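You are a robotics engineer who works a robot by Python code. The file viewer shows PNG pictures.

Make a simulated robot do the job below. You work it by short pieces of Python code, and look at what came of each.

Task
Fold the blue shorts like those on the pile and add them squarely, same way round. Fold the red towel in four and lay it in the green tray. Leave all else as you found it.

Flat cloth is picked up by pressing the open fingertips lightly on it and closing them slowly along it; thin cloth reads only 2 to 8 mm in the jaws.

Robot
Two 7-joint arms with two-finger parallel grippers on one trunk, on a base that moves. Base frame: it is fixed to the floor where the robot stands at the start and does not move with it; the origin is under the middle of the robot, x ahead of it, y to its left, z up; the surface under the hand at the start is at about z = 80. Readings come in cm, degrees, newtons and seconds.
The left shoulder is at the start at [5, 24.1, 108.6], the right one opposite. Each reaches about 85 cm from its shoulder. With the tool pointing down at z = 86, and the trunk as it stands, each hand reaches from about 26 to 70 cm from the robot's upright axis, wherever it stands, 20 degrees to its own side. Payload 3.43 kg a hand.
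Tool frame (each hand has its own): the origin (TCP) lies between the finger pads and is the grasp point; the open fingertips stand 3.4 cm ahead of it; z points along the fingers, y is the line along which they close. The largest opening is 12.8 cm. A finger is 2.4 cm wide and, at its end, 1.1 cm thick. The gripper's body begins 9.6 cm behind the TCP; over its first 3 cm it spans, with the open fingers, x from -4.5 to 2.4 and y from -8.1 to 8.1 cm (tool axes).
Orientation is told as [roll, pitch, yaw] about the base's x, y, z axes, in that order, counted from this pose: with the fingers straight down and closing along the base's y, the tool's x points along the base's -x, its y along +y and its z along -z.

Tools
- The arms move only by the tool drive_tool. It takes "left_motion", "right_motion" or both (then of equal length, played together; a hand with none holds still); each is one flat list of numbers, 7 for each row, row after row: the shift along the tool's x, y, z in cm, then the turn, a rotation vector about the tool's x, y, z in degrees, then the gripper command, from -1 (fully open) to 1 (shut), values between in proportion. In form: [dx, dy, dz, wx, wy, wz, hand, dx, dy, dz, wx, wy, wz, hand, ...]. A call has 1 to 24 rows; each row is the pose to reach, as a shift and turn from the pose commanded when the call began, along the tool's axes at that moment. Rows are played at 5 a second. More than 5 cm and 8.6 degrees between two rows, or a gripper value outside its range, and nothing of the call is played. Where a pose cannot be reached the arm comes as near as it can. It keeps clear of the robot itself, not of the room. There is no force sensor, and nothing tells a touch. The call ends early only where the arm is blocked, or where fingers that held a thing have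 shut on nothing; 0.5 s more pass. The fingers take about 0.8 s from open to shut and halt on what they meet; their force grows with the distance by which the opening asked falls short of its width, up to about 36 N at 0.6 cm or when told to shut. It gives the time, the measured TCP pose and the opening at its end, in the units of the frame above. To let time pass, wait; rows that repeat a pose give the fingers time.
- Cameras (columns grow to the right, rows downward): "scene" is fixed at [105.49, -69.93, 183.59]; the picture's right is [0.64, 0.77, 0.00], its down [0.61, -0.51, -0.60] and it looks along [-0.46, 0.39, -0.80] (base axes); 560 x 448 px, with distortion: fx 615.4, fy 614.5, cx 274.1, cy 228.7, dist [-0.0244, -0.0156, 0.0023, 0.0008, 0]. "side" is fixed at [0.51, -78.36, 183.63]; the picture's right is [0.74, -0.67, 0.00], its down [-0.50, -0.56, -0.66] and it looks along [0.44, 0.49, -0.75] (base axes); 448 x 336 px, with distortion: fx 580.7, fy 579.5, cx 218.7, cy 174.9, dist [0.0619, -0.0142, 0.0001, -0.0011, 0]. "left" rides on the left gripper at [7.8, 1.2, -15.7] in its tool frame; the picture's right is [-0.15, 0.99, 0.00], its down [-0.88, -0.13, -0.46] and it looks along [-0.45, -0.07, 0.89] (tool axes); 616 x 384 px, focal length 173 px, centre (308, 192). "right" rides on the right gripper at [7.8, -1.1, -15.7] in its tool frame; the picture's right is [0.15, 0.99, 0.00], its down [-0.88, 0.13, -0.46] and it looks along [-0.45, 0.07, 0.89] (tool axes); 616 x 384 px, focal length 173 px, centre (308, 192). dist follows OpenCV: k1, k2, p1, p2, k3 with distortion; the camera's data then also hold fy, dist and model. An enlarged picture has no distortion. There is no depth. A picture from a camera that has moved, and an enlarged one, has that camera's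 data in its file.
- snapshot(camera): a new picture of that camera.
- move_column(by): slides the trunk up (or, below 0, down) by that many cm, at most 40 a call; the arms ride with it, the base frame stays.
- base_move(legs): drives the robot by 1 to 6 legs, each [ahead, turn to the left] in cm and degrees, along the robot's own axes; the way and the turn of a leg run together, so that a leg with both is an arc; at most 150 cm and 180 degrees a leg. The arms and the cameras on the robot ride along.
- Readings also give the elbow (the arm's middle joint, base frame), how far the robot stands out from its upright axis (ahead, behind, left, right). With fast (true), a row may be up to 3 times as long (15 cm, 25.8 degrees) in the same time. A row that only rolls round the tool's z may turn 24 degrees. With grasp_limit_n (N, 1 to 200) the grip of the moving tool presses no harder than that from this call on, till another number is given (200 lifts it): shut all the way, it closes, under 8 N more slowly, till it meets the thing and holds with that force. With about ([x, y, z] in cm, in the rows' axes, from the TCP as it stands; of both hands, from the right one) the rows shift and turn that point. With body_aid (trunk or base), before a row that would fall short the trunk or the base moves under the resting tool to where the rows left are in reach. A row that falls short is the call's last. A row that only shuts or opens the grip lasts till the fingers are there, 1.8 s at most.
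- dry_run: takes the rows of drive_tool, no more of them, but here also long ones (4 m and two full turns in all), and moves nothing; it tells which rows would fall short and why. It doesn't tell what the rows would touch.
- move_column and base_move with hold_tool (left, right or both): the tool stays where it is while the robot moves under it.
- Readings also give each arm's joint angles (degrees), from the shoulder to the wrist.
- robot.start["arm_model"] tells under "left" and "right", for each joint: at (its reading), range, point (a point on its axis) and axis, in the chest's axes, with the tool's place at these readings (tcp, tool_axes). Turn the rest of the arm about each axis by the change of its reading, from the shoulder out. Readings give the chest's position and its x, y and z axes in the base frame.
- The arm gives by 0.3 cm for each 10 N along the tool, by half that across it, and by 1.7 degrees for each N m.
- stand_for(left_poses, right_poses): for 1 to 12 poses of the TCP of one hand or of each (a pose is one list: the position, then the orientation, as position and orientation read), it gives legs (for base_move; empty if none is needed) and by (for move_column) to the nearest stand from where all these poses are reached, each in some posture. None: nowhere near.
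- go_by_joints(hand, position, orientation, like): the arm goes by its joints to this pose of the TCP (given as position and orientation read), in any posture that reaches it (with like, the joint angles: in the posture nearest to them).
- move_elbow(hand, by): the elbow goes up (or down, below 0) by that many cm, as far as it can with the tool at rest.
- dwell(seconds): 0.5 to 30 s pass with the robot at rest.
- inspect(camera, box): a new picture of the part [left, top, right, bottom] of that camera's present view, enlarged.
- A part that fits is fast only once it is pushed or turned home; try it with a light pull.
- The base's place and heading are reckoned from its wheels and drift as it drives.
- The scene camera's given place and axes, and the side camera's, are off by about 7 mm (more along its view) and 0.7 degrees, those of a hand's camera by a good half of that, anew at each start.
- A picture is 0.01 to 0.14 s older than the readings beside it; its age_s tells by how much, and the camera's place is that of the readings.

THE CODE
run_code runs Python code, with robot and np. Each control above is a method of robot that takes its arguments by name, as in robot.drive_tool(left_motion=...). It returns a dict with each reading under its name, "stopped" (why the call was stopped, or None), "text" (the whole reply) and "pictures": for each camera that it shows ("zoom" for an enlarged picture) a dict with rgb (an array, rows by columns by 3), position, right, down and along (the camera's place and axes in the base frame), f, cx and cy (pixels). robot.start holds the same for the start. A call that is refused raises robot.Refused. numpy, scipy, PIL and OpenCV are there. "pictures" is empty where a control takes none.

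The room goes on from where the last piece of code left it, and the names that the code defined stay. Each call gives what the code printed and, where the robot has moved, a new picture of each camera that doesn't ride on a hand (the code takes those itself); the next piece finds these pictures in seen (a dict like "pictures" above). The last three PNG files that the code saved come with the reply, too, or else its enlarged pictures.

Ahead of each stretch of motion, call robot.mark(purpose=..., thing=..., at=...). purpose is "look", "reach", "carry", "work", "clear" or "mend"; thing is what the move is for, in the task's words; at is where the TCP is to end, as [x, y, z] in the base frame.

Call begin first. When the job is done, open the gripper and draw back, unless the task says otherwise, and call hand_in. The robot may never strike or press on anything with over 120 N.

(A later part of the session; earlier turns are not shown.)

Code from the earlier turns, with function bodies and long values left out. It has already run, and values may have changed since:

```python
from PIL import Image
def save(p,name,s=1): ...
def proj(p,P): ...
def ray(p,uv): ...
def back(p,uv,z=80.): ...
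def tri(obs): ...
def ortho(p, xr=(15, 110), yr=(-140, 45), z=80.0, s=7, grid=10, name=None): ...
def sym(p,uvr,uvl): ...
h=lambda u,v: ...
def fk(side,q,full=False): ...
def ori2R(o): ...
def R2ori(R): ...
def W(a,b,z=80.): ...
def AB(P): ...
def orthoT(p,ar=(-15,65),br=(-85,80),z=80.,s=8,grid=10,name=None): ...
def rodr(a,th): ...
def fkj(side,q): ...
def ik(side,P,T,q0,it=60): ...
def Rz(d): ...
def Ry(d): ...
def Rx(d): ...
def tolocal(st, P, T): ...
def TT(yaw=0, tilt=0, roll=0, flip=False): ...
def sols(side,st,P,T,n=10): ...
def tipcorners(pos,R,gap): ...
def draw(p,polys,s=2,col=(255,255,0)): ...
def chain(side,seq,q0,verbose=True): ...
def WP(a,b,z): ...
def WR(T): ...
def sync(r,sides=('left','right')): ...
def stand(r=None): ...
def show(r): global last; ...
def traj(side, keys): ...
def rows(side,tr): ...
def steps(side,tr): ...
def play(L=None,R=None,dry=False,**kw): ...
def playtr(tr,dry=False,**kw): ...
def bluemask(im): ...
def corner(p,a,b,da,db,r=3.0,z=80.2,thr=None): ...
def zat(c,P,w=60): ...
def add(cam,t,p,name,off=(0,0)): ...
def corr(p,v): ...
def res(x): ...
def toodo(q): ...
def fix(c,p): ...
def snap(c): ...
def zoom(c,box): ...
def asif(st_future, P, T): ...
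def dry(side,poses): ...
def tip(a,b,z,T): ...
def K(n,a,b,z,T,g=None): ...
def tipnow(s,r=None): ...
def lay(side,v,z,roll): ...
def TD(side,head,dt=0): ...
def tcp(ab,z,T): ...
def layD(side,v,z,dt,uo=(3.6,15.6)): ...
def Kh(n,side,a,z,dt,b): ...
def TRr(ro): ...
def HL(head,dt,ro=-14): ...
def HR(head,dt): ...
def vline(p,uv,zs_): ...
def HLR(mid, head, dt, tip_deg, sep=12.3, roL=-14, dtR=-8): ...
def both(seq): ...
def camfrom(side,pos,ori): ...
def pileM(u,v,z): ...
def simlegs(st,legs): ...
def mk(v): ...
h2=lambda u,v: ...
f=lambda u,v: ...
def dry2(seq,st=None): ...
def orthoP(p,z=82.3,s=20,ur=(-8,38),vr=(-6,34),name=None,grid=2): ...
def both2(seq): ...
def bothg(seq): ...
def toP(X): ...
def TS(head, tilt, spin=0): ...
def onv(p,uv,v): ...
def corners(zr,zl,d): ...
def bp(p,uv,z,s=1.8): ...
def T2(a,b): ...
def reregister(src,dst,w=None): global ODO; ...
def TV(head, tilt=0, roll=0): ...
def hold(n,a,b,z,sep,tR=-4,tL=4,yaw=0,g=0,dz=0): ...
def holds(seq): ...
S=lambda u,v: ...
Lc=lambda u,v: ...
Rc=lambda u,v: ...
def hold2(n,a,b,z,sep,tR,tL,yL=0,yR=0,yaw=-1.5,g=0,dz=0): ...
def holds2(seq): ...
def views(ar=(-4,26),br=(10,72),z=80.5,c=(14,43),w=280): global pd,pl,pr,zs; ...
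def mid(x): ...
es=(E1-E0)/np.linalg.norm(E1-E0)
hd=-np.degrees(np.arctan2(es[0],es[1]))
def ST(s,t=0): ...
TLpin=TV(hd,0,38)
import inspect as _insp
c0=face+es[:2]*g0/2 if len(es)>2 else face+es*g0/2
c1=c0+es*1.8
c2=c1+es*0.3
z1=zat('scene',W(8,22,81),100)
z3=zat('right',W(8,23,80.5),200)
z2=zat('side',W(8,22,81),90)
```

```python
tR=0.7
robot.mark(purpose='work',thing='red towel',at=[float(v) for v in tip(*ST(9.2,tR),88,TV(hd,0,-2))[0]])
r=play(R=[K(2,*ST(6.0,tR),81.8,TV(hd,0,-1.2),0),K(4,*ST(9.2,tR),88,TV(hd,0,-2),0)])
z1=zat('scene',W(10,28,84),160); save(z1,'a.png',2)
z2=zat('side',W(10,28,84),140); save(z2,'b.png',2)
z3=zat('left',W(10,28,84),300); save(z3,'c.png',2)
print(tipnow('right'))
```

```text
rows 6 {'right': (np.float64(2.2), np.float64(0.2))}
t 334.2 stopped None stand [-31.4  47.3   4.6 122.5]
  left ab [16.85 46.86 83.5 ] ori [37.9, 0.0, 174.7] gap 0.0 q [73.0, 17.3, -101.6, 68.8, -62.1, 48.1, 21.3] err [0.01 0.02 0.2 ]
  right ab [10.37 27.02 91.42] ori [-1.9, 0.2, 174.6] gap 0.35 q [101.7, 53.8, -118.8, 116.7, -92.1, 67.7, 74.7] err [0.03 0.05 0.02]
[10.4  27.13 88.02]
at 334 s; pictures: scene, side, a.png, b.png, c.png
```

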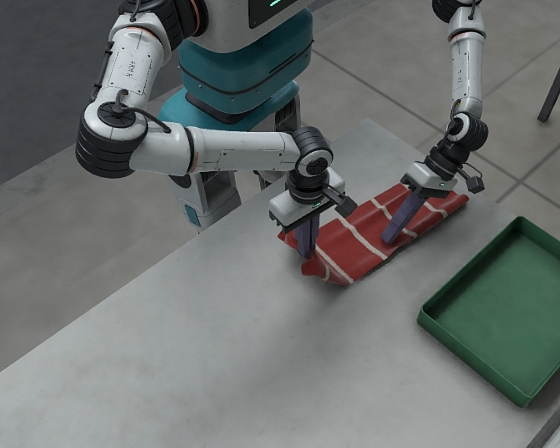

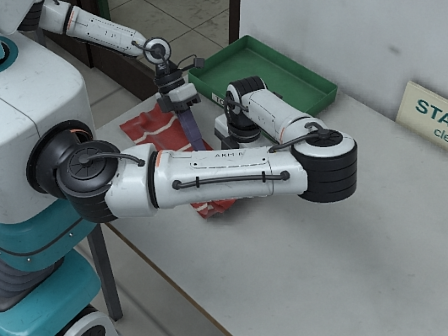

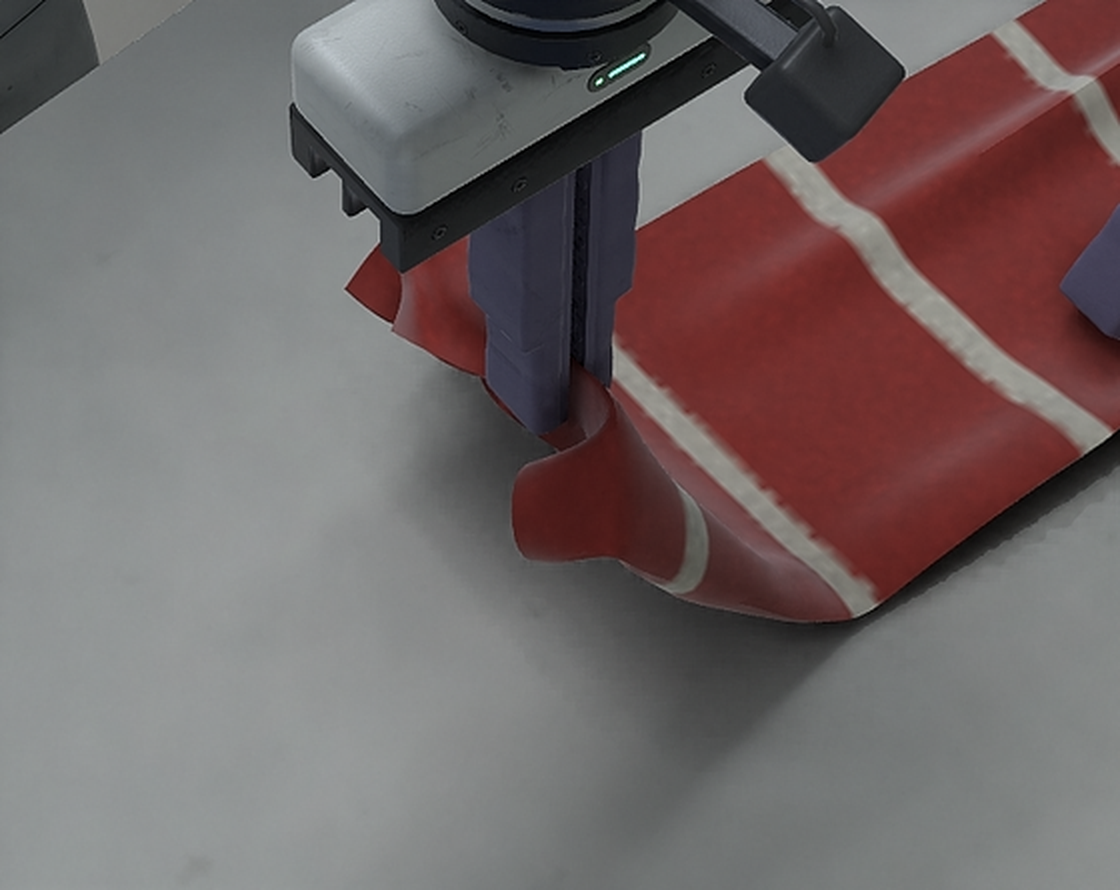

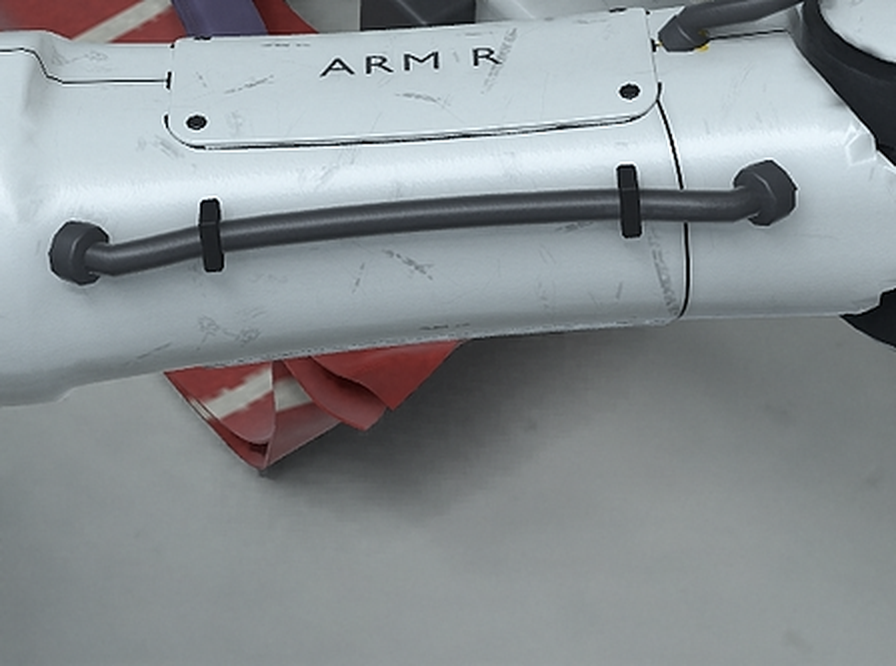

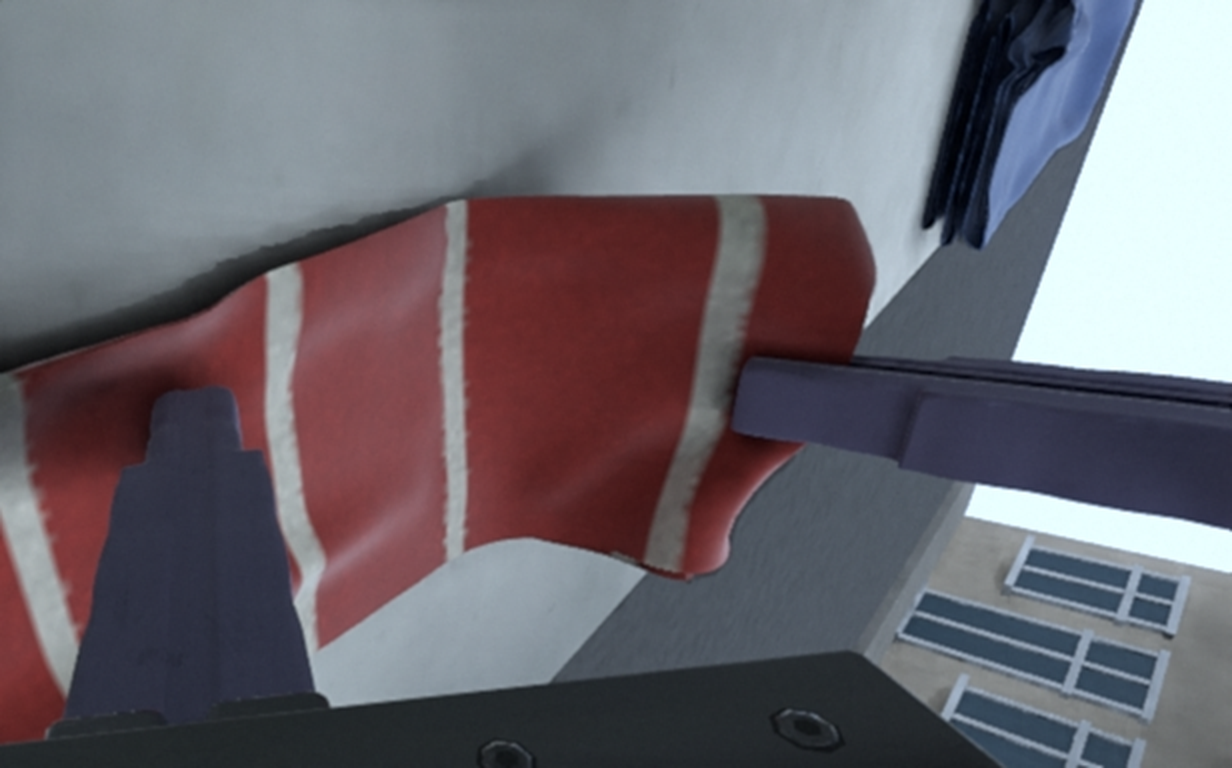

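```python
kR=[K(3,*ST(13.5,tR),93.6,TV(hd,0,-3),0),K(2,*ST(18.3,tR),96.8,TV(hd,0,-4),0),K(3,*ST(23.5,tR),98.0,TV(hd,0,-5),0)]
r=play(R=kR,dry=True)
robot.mark(purpose='work',thing='red towel',at=[float(v) for v in kR[-1][1]])
r=play(R=kR)
z1=zat('scene',W(12,40,88),220); save(z1,'a.png',2)
z2=zat('side',W(12,40,86),180); save(z2,'b.png',2)
z3=snap('left'); save(z3,'c.png',2)
print(tipnow('right'))
```

```text
rows 8 {'right': (np.float64(3.0), np.float64(0.5))}
every row is in reach
rows 8 {'right': (np.float64(3.0), np.float64(0.5))}
t 336.4 stopped None stand [-31.4  47.3   4.6 122.8]
  left ab [16.84 46.83 83.5 ] ori [37.9, 0.0, 174.7] gap 0.0 q [72.5, 17.0, -101.6, 68.2, -62.1, 48.1, 20.8] err [ 0.01 -0.01  0.2 ]
  right ab [ 12.49  40.96 101.38] ori [-4.9, 0.2, 174.6] gap 0.35 q [106.8, 32.4, -106.6, 106.6, -78.0, 74.1, 84.2] err [ 0.07  0.02 -0.01]
[12.55 41.25 97.99]
at 337 s; pictures: scene, side, a.png, b.png, c.png
```

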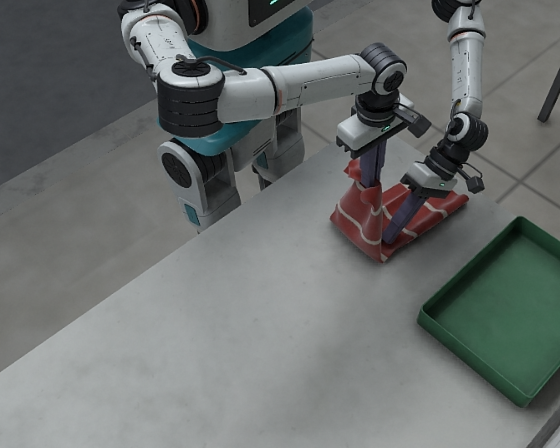

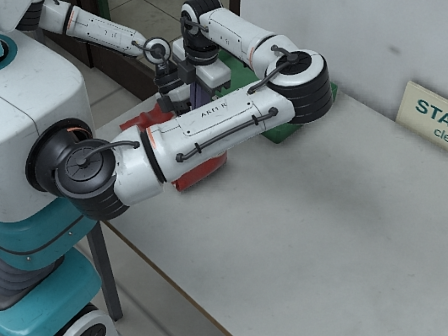

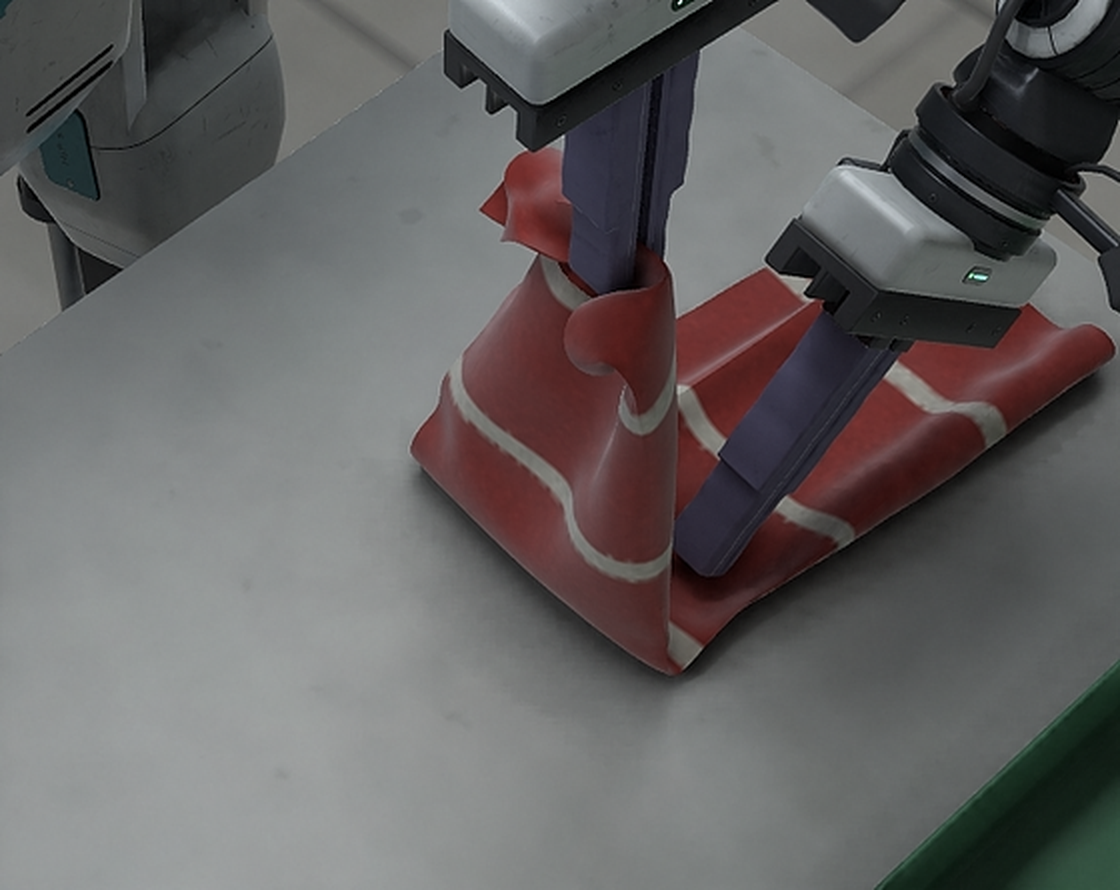

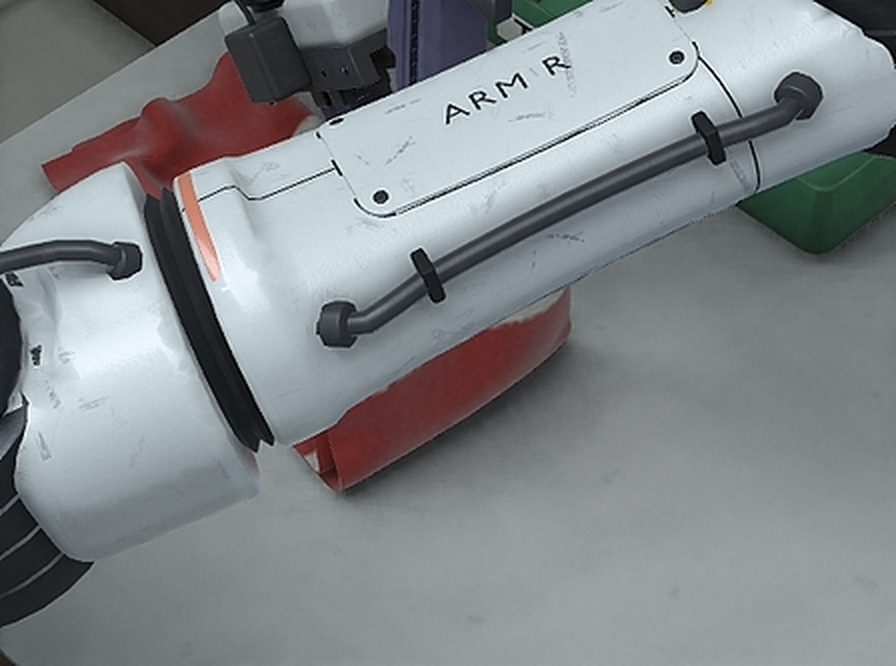

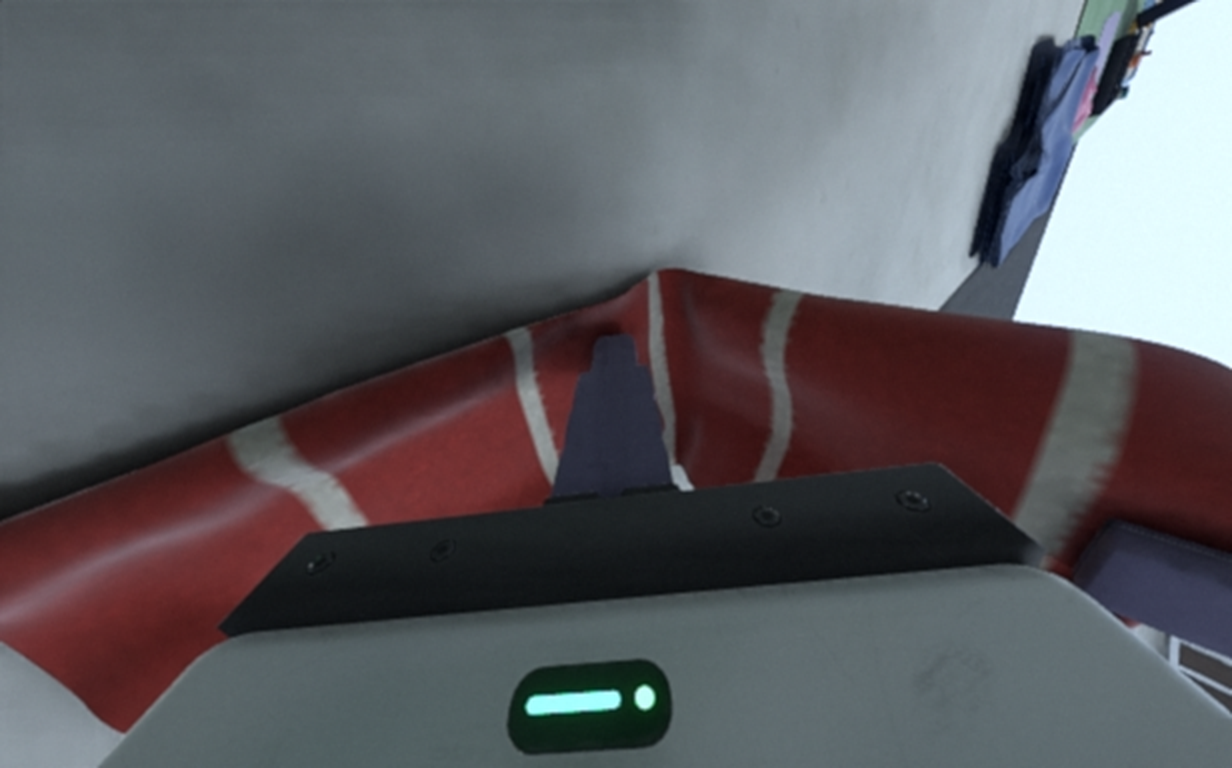

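```python
TRf=TV(hd,0,-8)
kR=[K(2,*ST(25.2,0.9),99.2,TV(hd,0,-6),0),K(3,*ST(26.3,0.9),98.8,TV(hd,0,-7),0),K(4,*ST(33,1.1),93.5,TRf,0),K(4,*ST(39.3,1.2),87.3,TRf,0),K(3,*ST(42.0,1.2),84.0,TRf,0)]
kL=[K(2,*ST(27.6,4.2),80.62,TLpin,0),K(1,*ST(28.6,4.2),82.6,TLpin,0),K(3,*ST(39,4.2),88.0,TV(hd,0,38),0),K(5,*ST(55,3),90.0,TV(hd,0,34),0),K(5,*ST(59,2),90.0,TV(hd,0,32),0)]
r=play(L=kL,R=kR,dry=True)
tl=traj('left',kL); tr_=traj('right',kR)
def boxpts(P,Rm):
    pts=[]
    for z in np.arange(-30,3.5,1.5):
        if z>-9.6: xs=(-1.2,1.2); ys=(-1.5,1.5)
        elif z>-17: xs=(-4.5,0,2.4); ys=np.linspace(-8.1,8.1,7)
        else: xs=(-4.5,0,4.5); ys=(-4.5,0,4.5)
        pts+= [(x,y,z) for x in xs for y in ys]
    pts+=[(x,y,z) for x in(6,10.5) for y in(-3.5,3.5) for z in(-18,-13.5)]
    return P+np.array(pts)@Rm.T
from scipy.spatial.distance import cdist
print([round(cdist(boxpts(a[0],a[1]),boxpts(b[0],b[1])).min(),1) for a,b in zip(tl,tr_)])
```

```text
rows 16 {'left': (np.float64(4.4), np.float64(0.8)), 'right': (np.float64(2.6), np.float64(0.5))}
every row is in reach
[np.float64(4.8), np.float64(4.5), np.float64(3.9), np.float64(6.1), np.float64(9.9), np.float64(11.5), np.float64(11.6), np.float64(11.8), np.float64(12.8), np.float64(13.6), np.float64(13.6), np.float64(13.4), np.float64(13.2), np.float64(13.1), np.float64(12.8), np.float64(12.3)]
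at 337 s; pictures: scene, side
```

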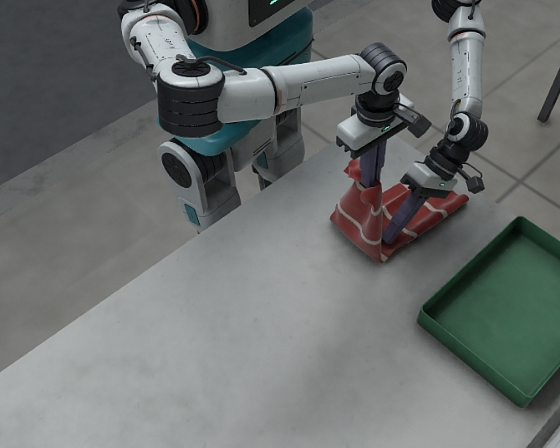

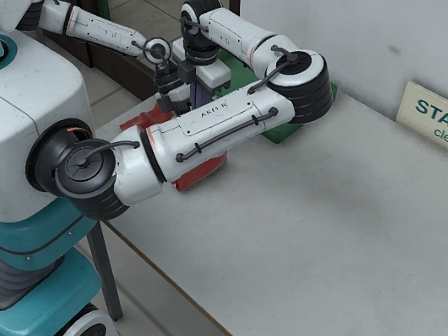

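```python
ps=snap('scene'); pd_=snap('side')
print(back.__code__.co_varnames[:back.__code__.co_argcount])
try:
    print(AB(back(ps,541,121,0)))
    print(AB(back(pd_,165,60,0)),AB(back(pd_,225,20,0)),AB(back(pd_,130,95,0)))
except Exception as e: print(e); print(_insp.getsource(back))
save(zoom('side',[60,0,300,140]),'b.png',2)
```

```text
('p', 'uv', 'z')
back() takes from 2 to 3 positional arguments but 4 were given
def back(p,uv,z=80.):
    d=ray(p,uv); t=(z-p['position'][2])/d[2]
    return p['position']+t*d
at 337 s; pictures: b.png
```

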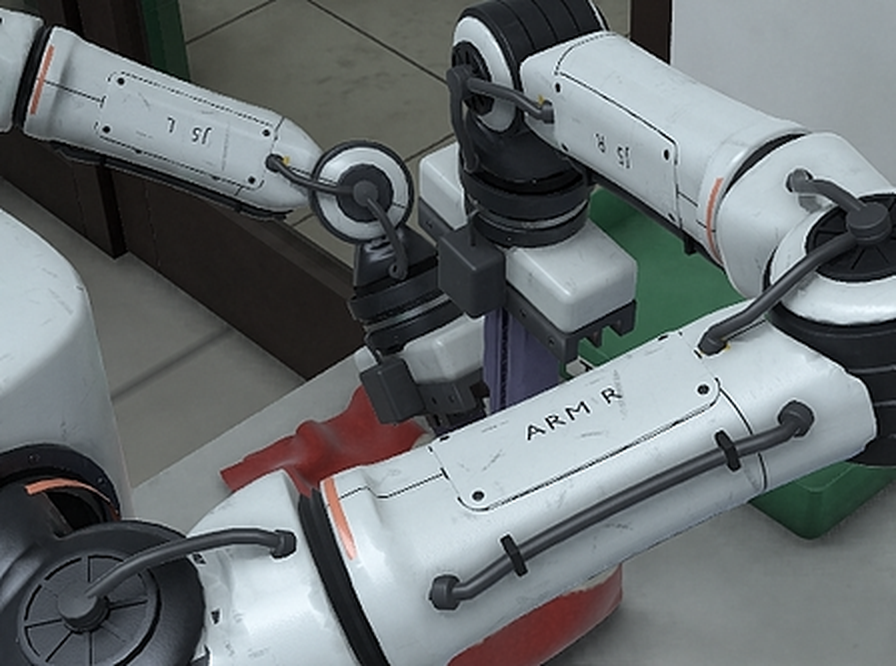

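```python
print(AB(back(ps,(541,121),0)),AB(back(pd_,(125,75),0)))
robot.mark(purpose='work',thing='red towel',at=[float(v) for v in kR[-1][1]])
r=play(L=kL,R=kR)
z1=zat('scene',W(14,54,83),190); save(z1,'a.png',2)
z3=snap('left'); save(z3,'c.png',2)
z4=snap('right'); save(z4,'b.png',2)
print(tipnow('right'))
```

```text
[ -7.26242111 198.48128709   0.        ] [ 8.23034892e+01  1.64932269e+02 -2.84217094e-14]
rows 16 {'left': (np.float64(4.4), np.float64(0.8)), 'right': (np.float64(2.6), np.float64(0.5))}
t 340.6 stopped None stand [-31.4  47.3   4.6 122.7]
  left ab [19.27 77.98 92.9 ] ori [32.1, 0.3, 174.5] gap 0.0 q [82.7, 47.0, -96.8, 64.1, -56.2, 76.7, -4.0] err [0.01 0.04 0.02]
  right ab [15.64 59.04 87.33] ori [-8.0, -0.1, 174.3] gap 0.35 q [86.8, -1.4, -109.3, 69.5, -85.2, 63.0, 83.9] err [ 0.02  0.05 -0.04]
[15.71 59.51 83.96]
at 341 s; pictures: scene, side, a.png, c.png, b.png
```

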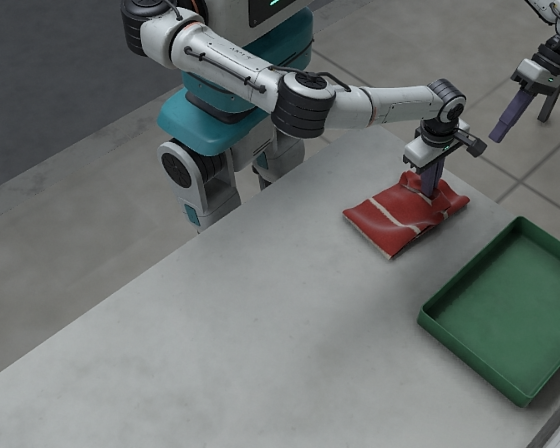

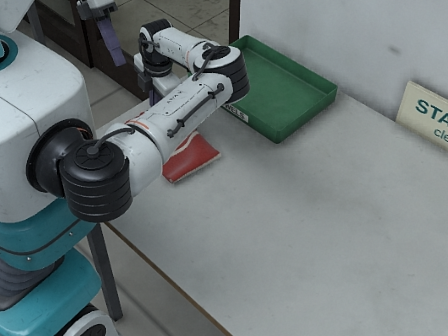

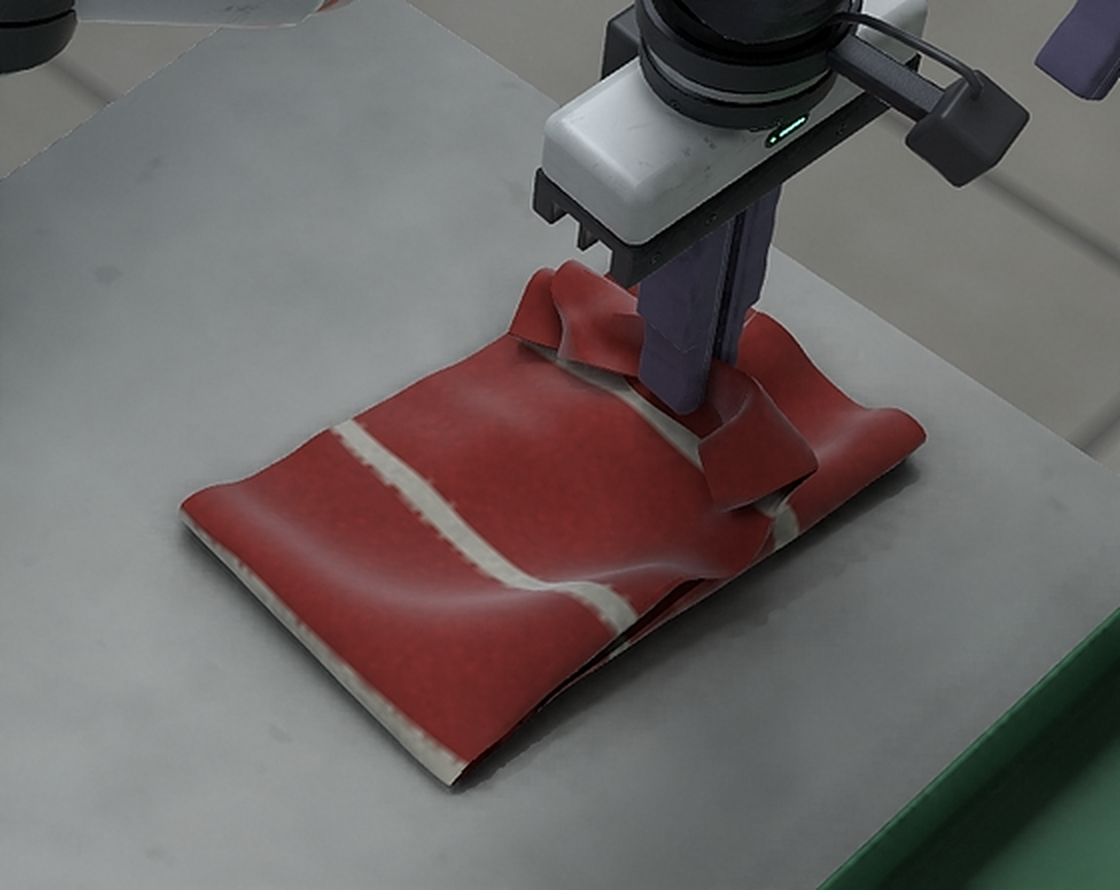

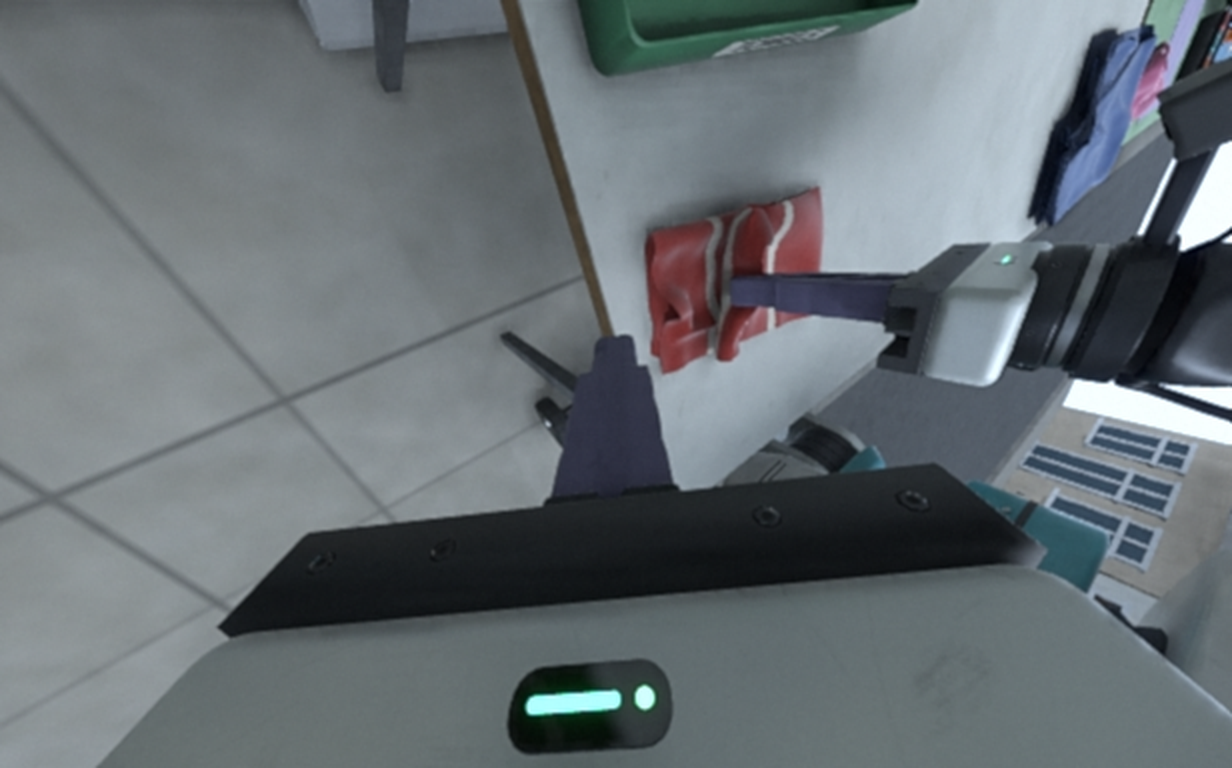

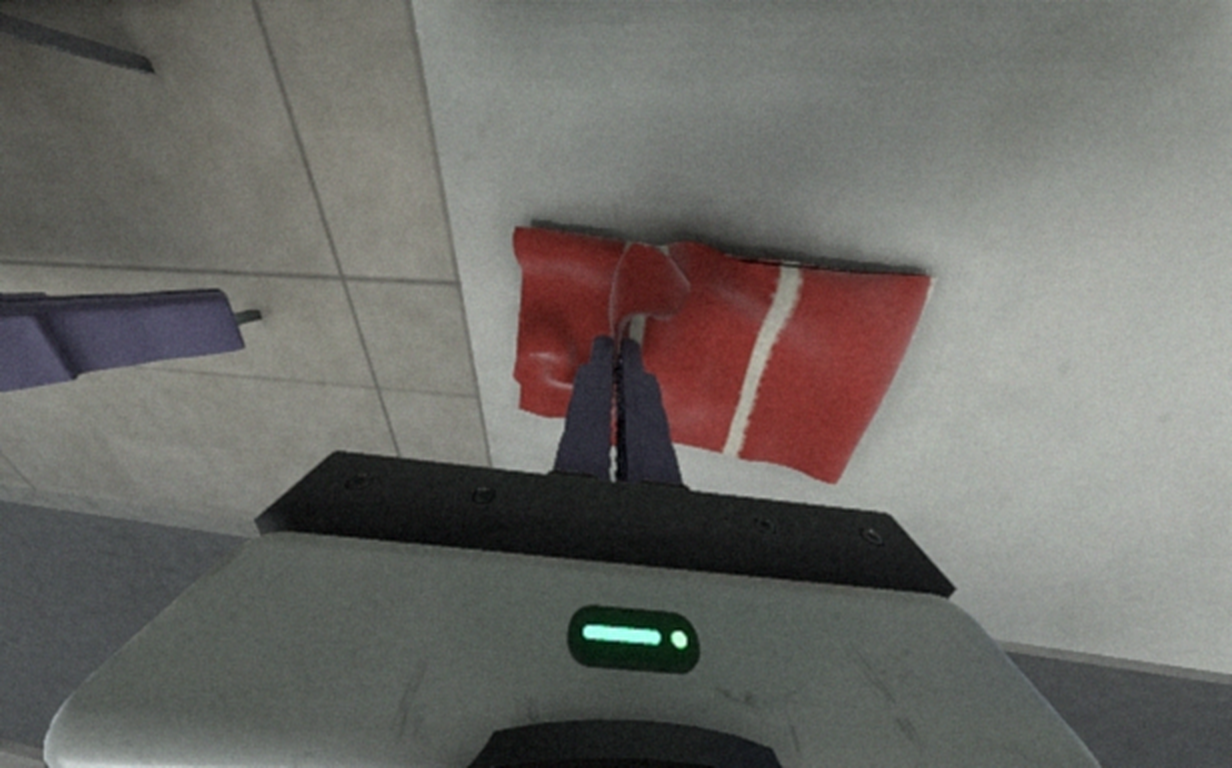

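```python
zl=zat('left',W(14,58,82),130); save(zl,'c.png',2)
zr=zat('right',W(15,58,82),240); save(zr,'b.png',2)
i1=orthoT(zr,(2,26),(38,72),81.0,s=30,grid=2)
i2=orthoT(z1,(2,26),(38,72),81.0,s=30,grid=2)
Image.fromarray(np.vstack([i1,i2])).save('o.png')
```

```text
at 341 s; pictures: c.png, b.png, o.png
```

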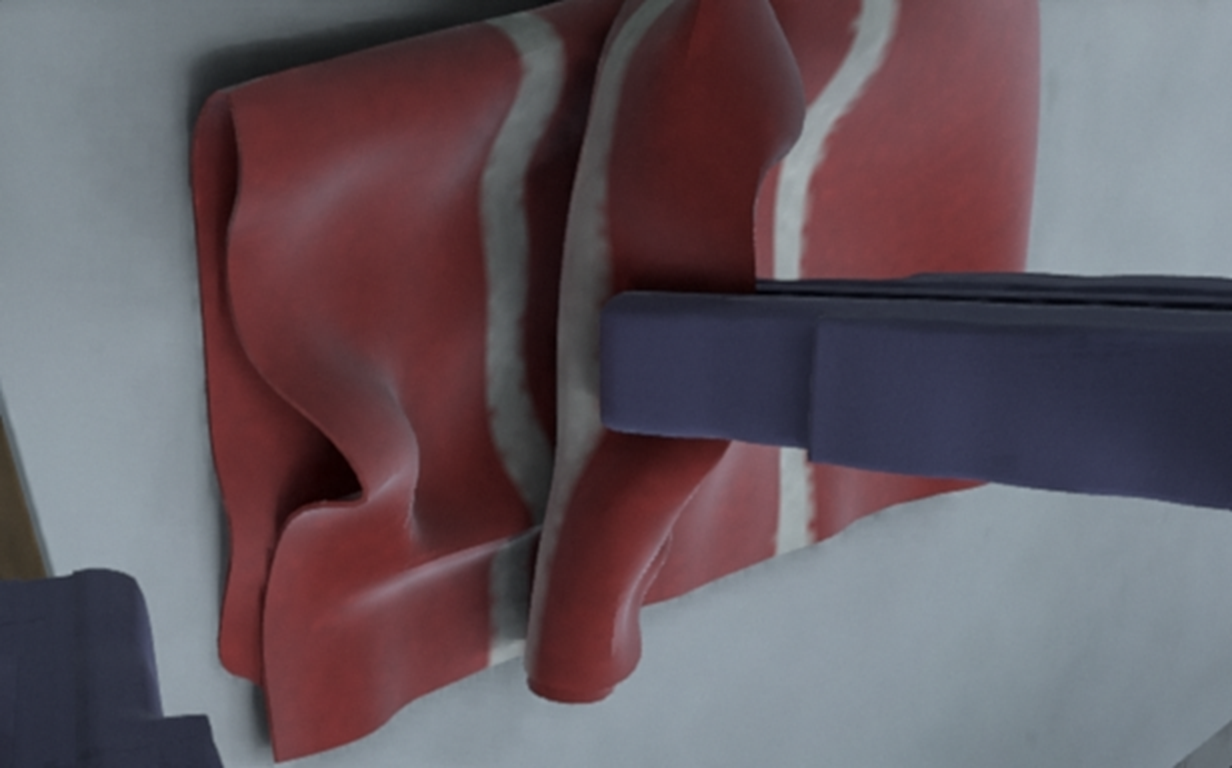

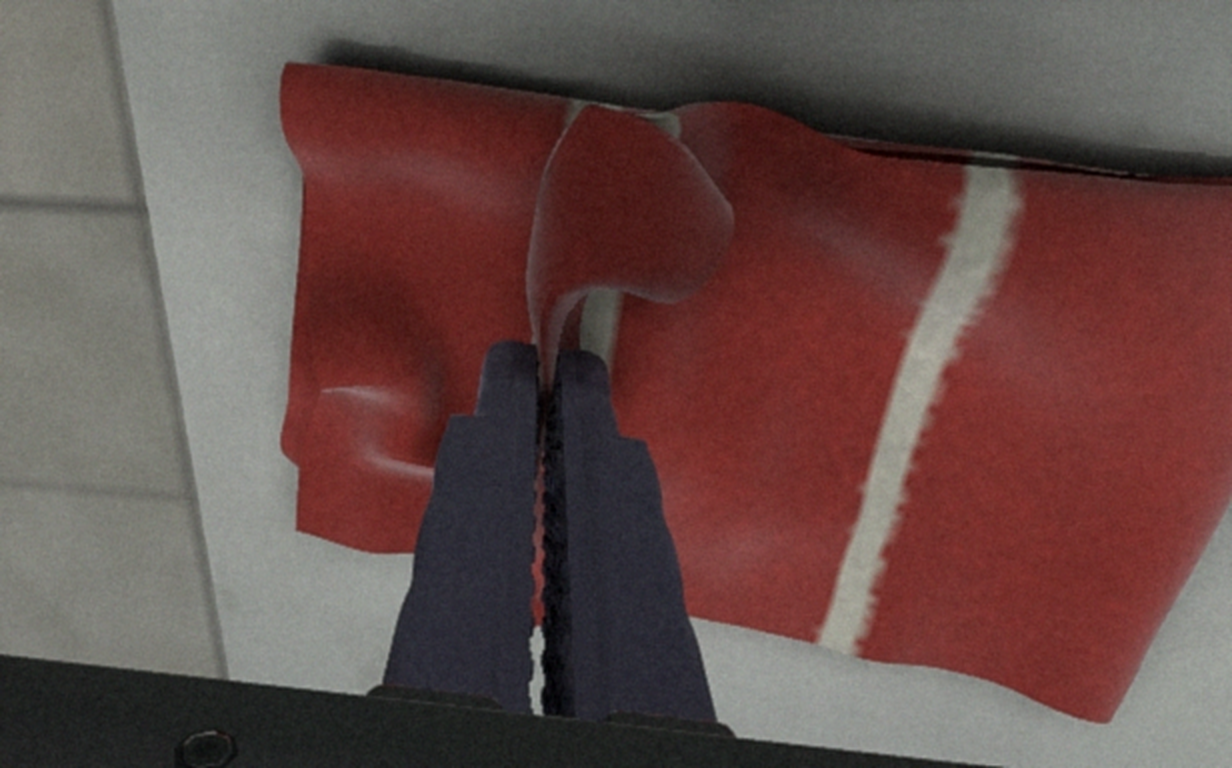

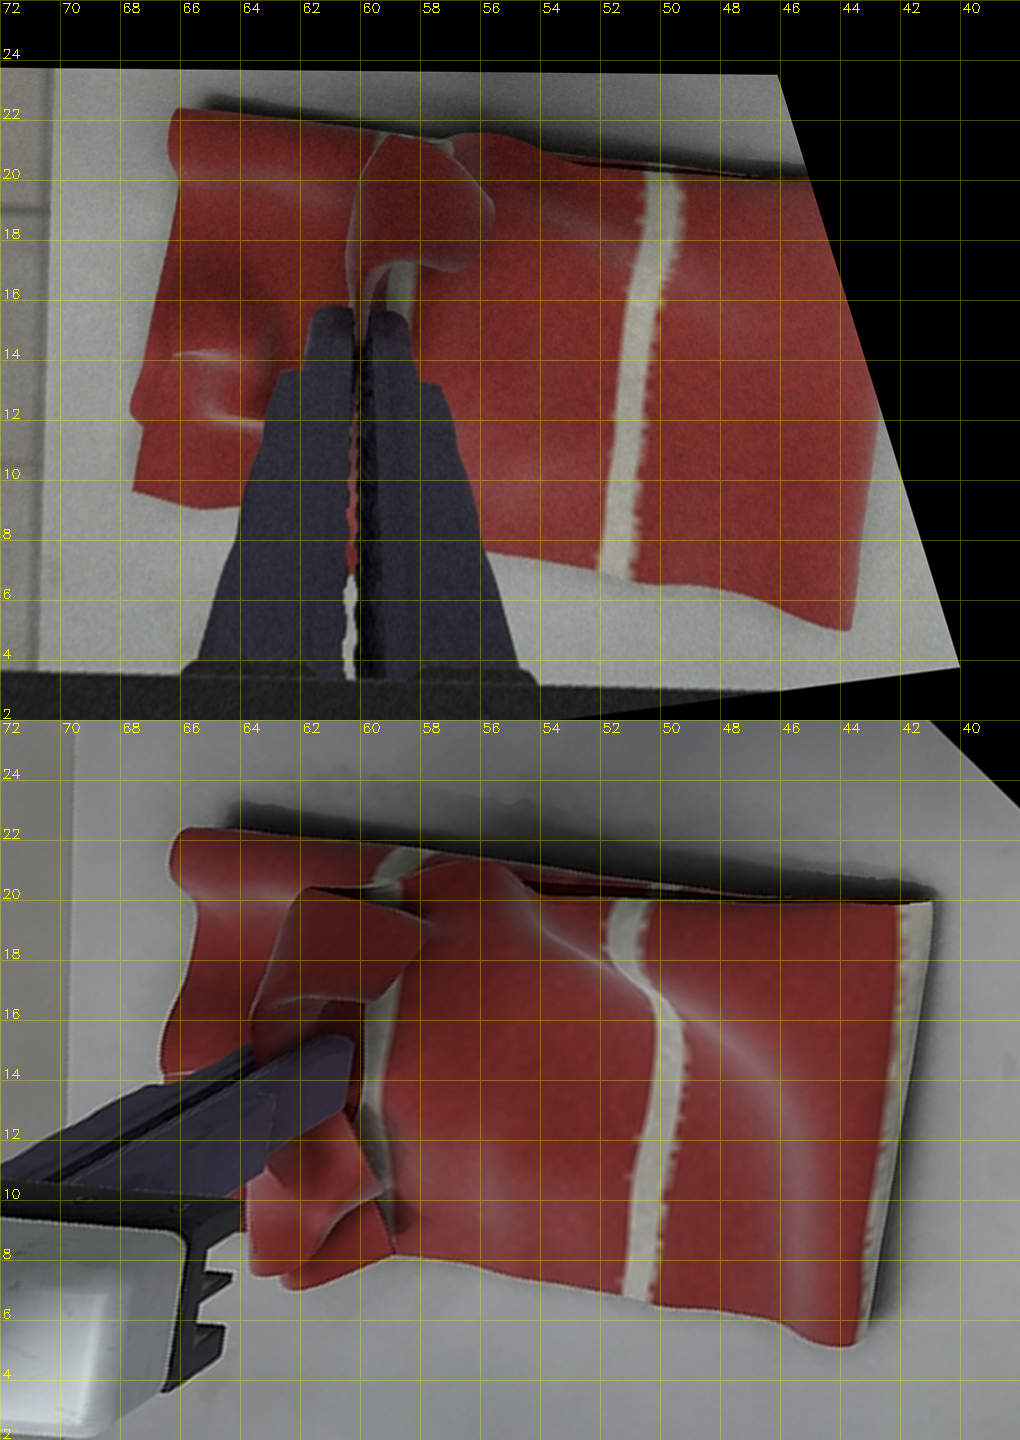

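```python
kR=[K(3,*ST(43.0,1.3),82.2,TV(hd,0,-9),0),K(4,*ST(45.0,1.3),83.0,TV(hd,0,-14),4.5),K(2,*ST(45.6,1.3),83.8,TV(hd,0,-16),5.5)]
r=play(R=kR,dry=True)
robot.mark(purpose='work',thing='red towel',at=[float(v) for v in kR[-1][1]])
r=play(R=kR)
z1=zat('scene',W(14,56,83),160); save(z1,'a.png',2)
zl=zat('left',W(14,58,82),130); save(zl,'c.png',2)
zr=zat('right',W(15,58,82),240); save(zr,'b.png',2)
```

```text
rows 9 {'right': (np.float64(0.9), np.float64(1.3))}
every row is in reach
rows 9 {'right': (np.float64(0.9), np.float64(1.3))}
t 342.8 stopped None stand [-31.4  47.3   4.6 122.7]
  left ab [19.28 77.96 92.87] ori [32.1, 0.3, 174.5] gap 0.0 q [82.7, 47.0, -96.8, 64.0, -56.1, 76.7, -4.0] err [ 0.02  0.02 -0.01]
  right ab [16.17 62.09 87.07] ori [-15.7, 0.1, 174.4] gap 5.52 q [84.5, -1.2, -107.6, 68.8, -87.1, 56.1, 83.4] err [-0.01  0.01  0.  ]
at 343 s; pictures: scene, side, a.png, c.png, b.png
```

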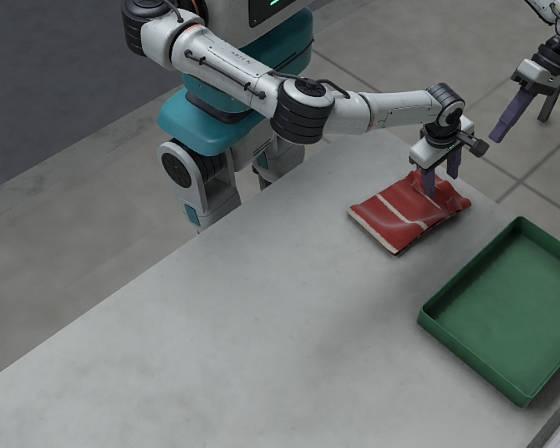

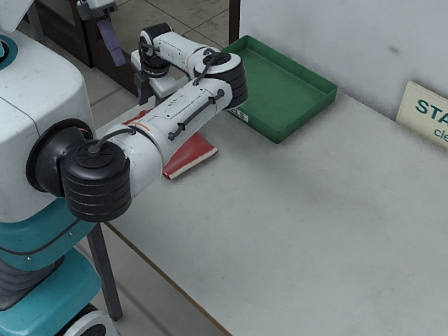

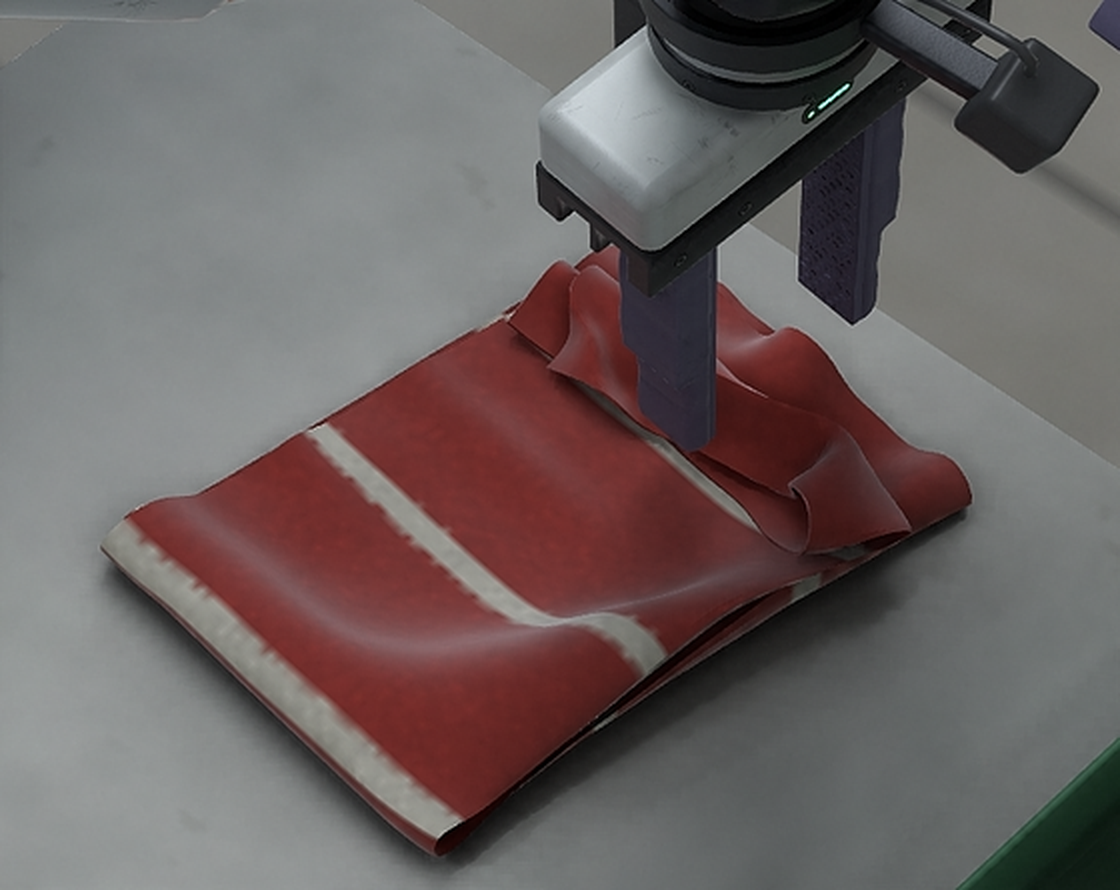

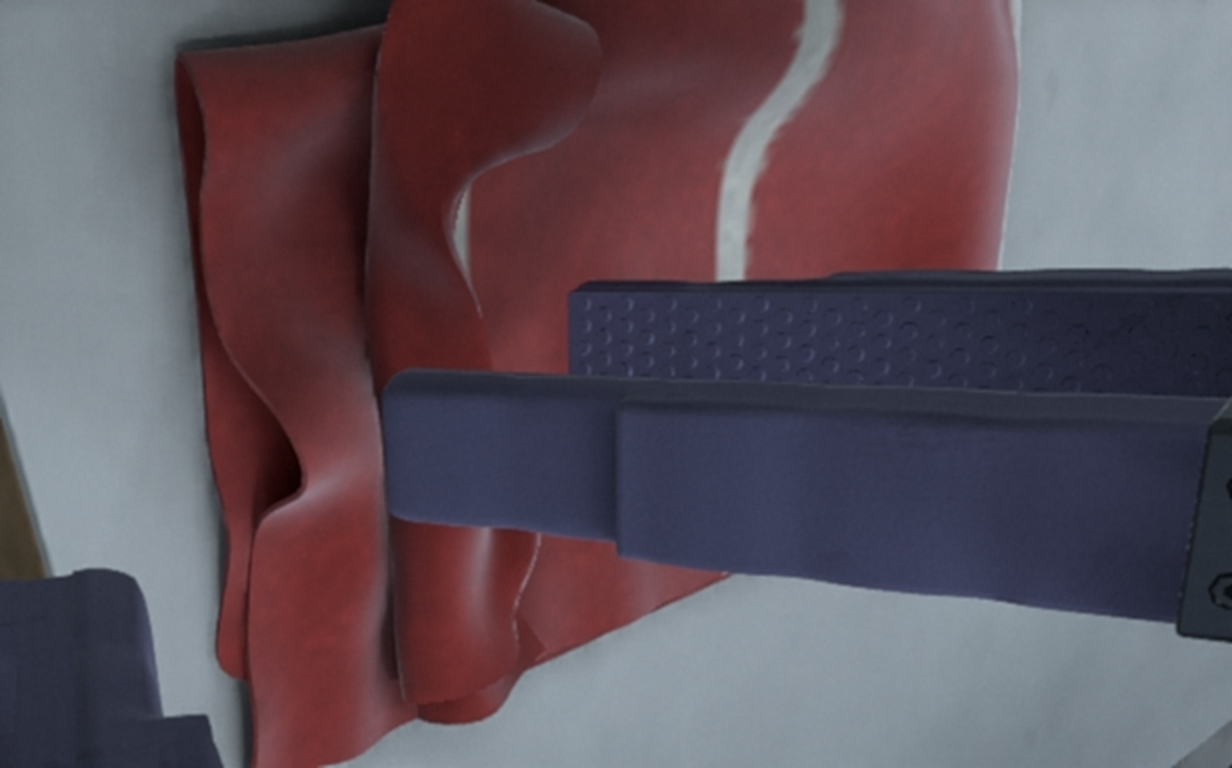

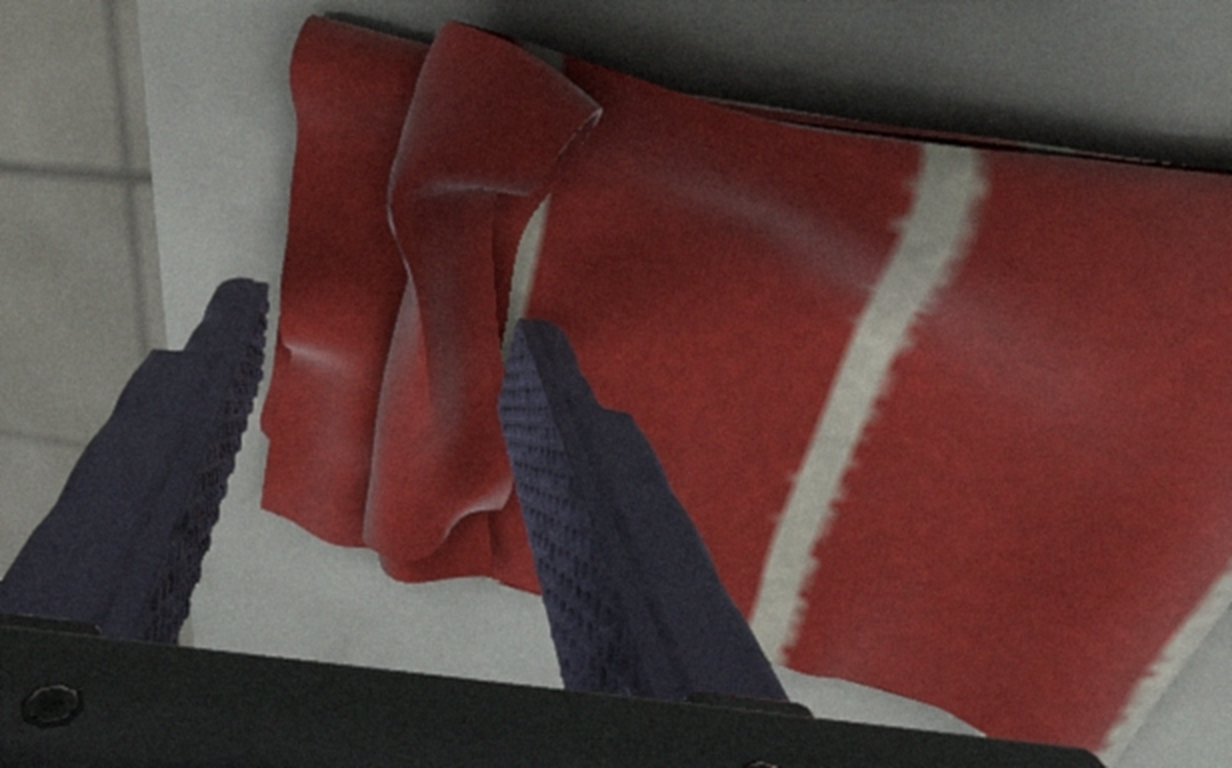

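```python
for s_ in('left','right'):
    m=robot.start['arm_model'][s_]; 
    js=m['joints'] if isinstance(m,dict) and 'joints' in m else m
    print(s_,[j['range'] for j in js] if isinstance(js,list) else js.keys())
z4=snap('right')
i1=orthoT(zat('right',W(15,56,82),330),(2,26),(38,72),81.0,s=30,grid=2)
i2=orthoT(z1,(2,26),(38,72),81.0,s=30,grid=2)
Image.fromarray(np.vstack([i1,i2])).save('o.png')
```

```text
left dict_keys(['at', 'range', 'point', 'axis', 'slides', 'tcp', 'tool_axes'])
right dict_keys(['at', 'range', 'point', 'axis', 'slides', 'tcp', 'tool_axes'])
at 343 s; pictures: o.png
```

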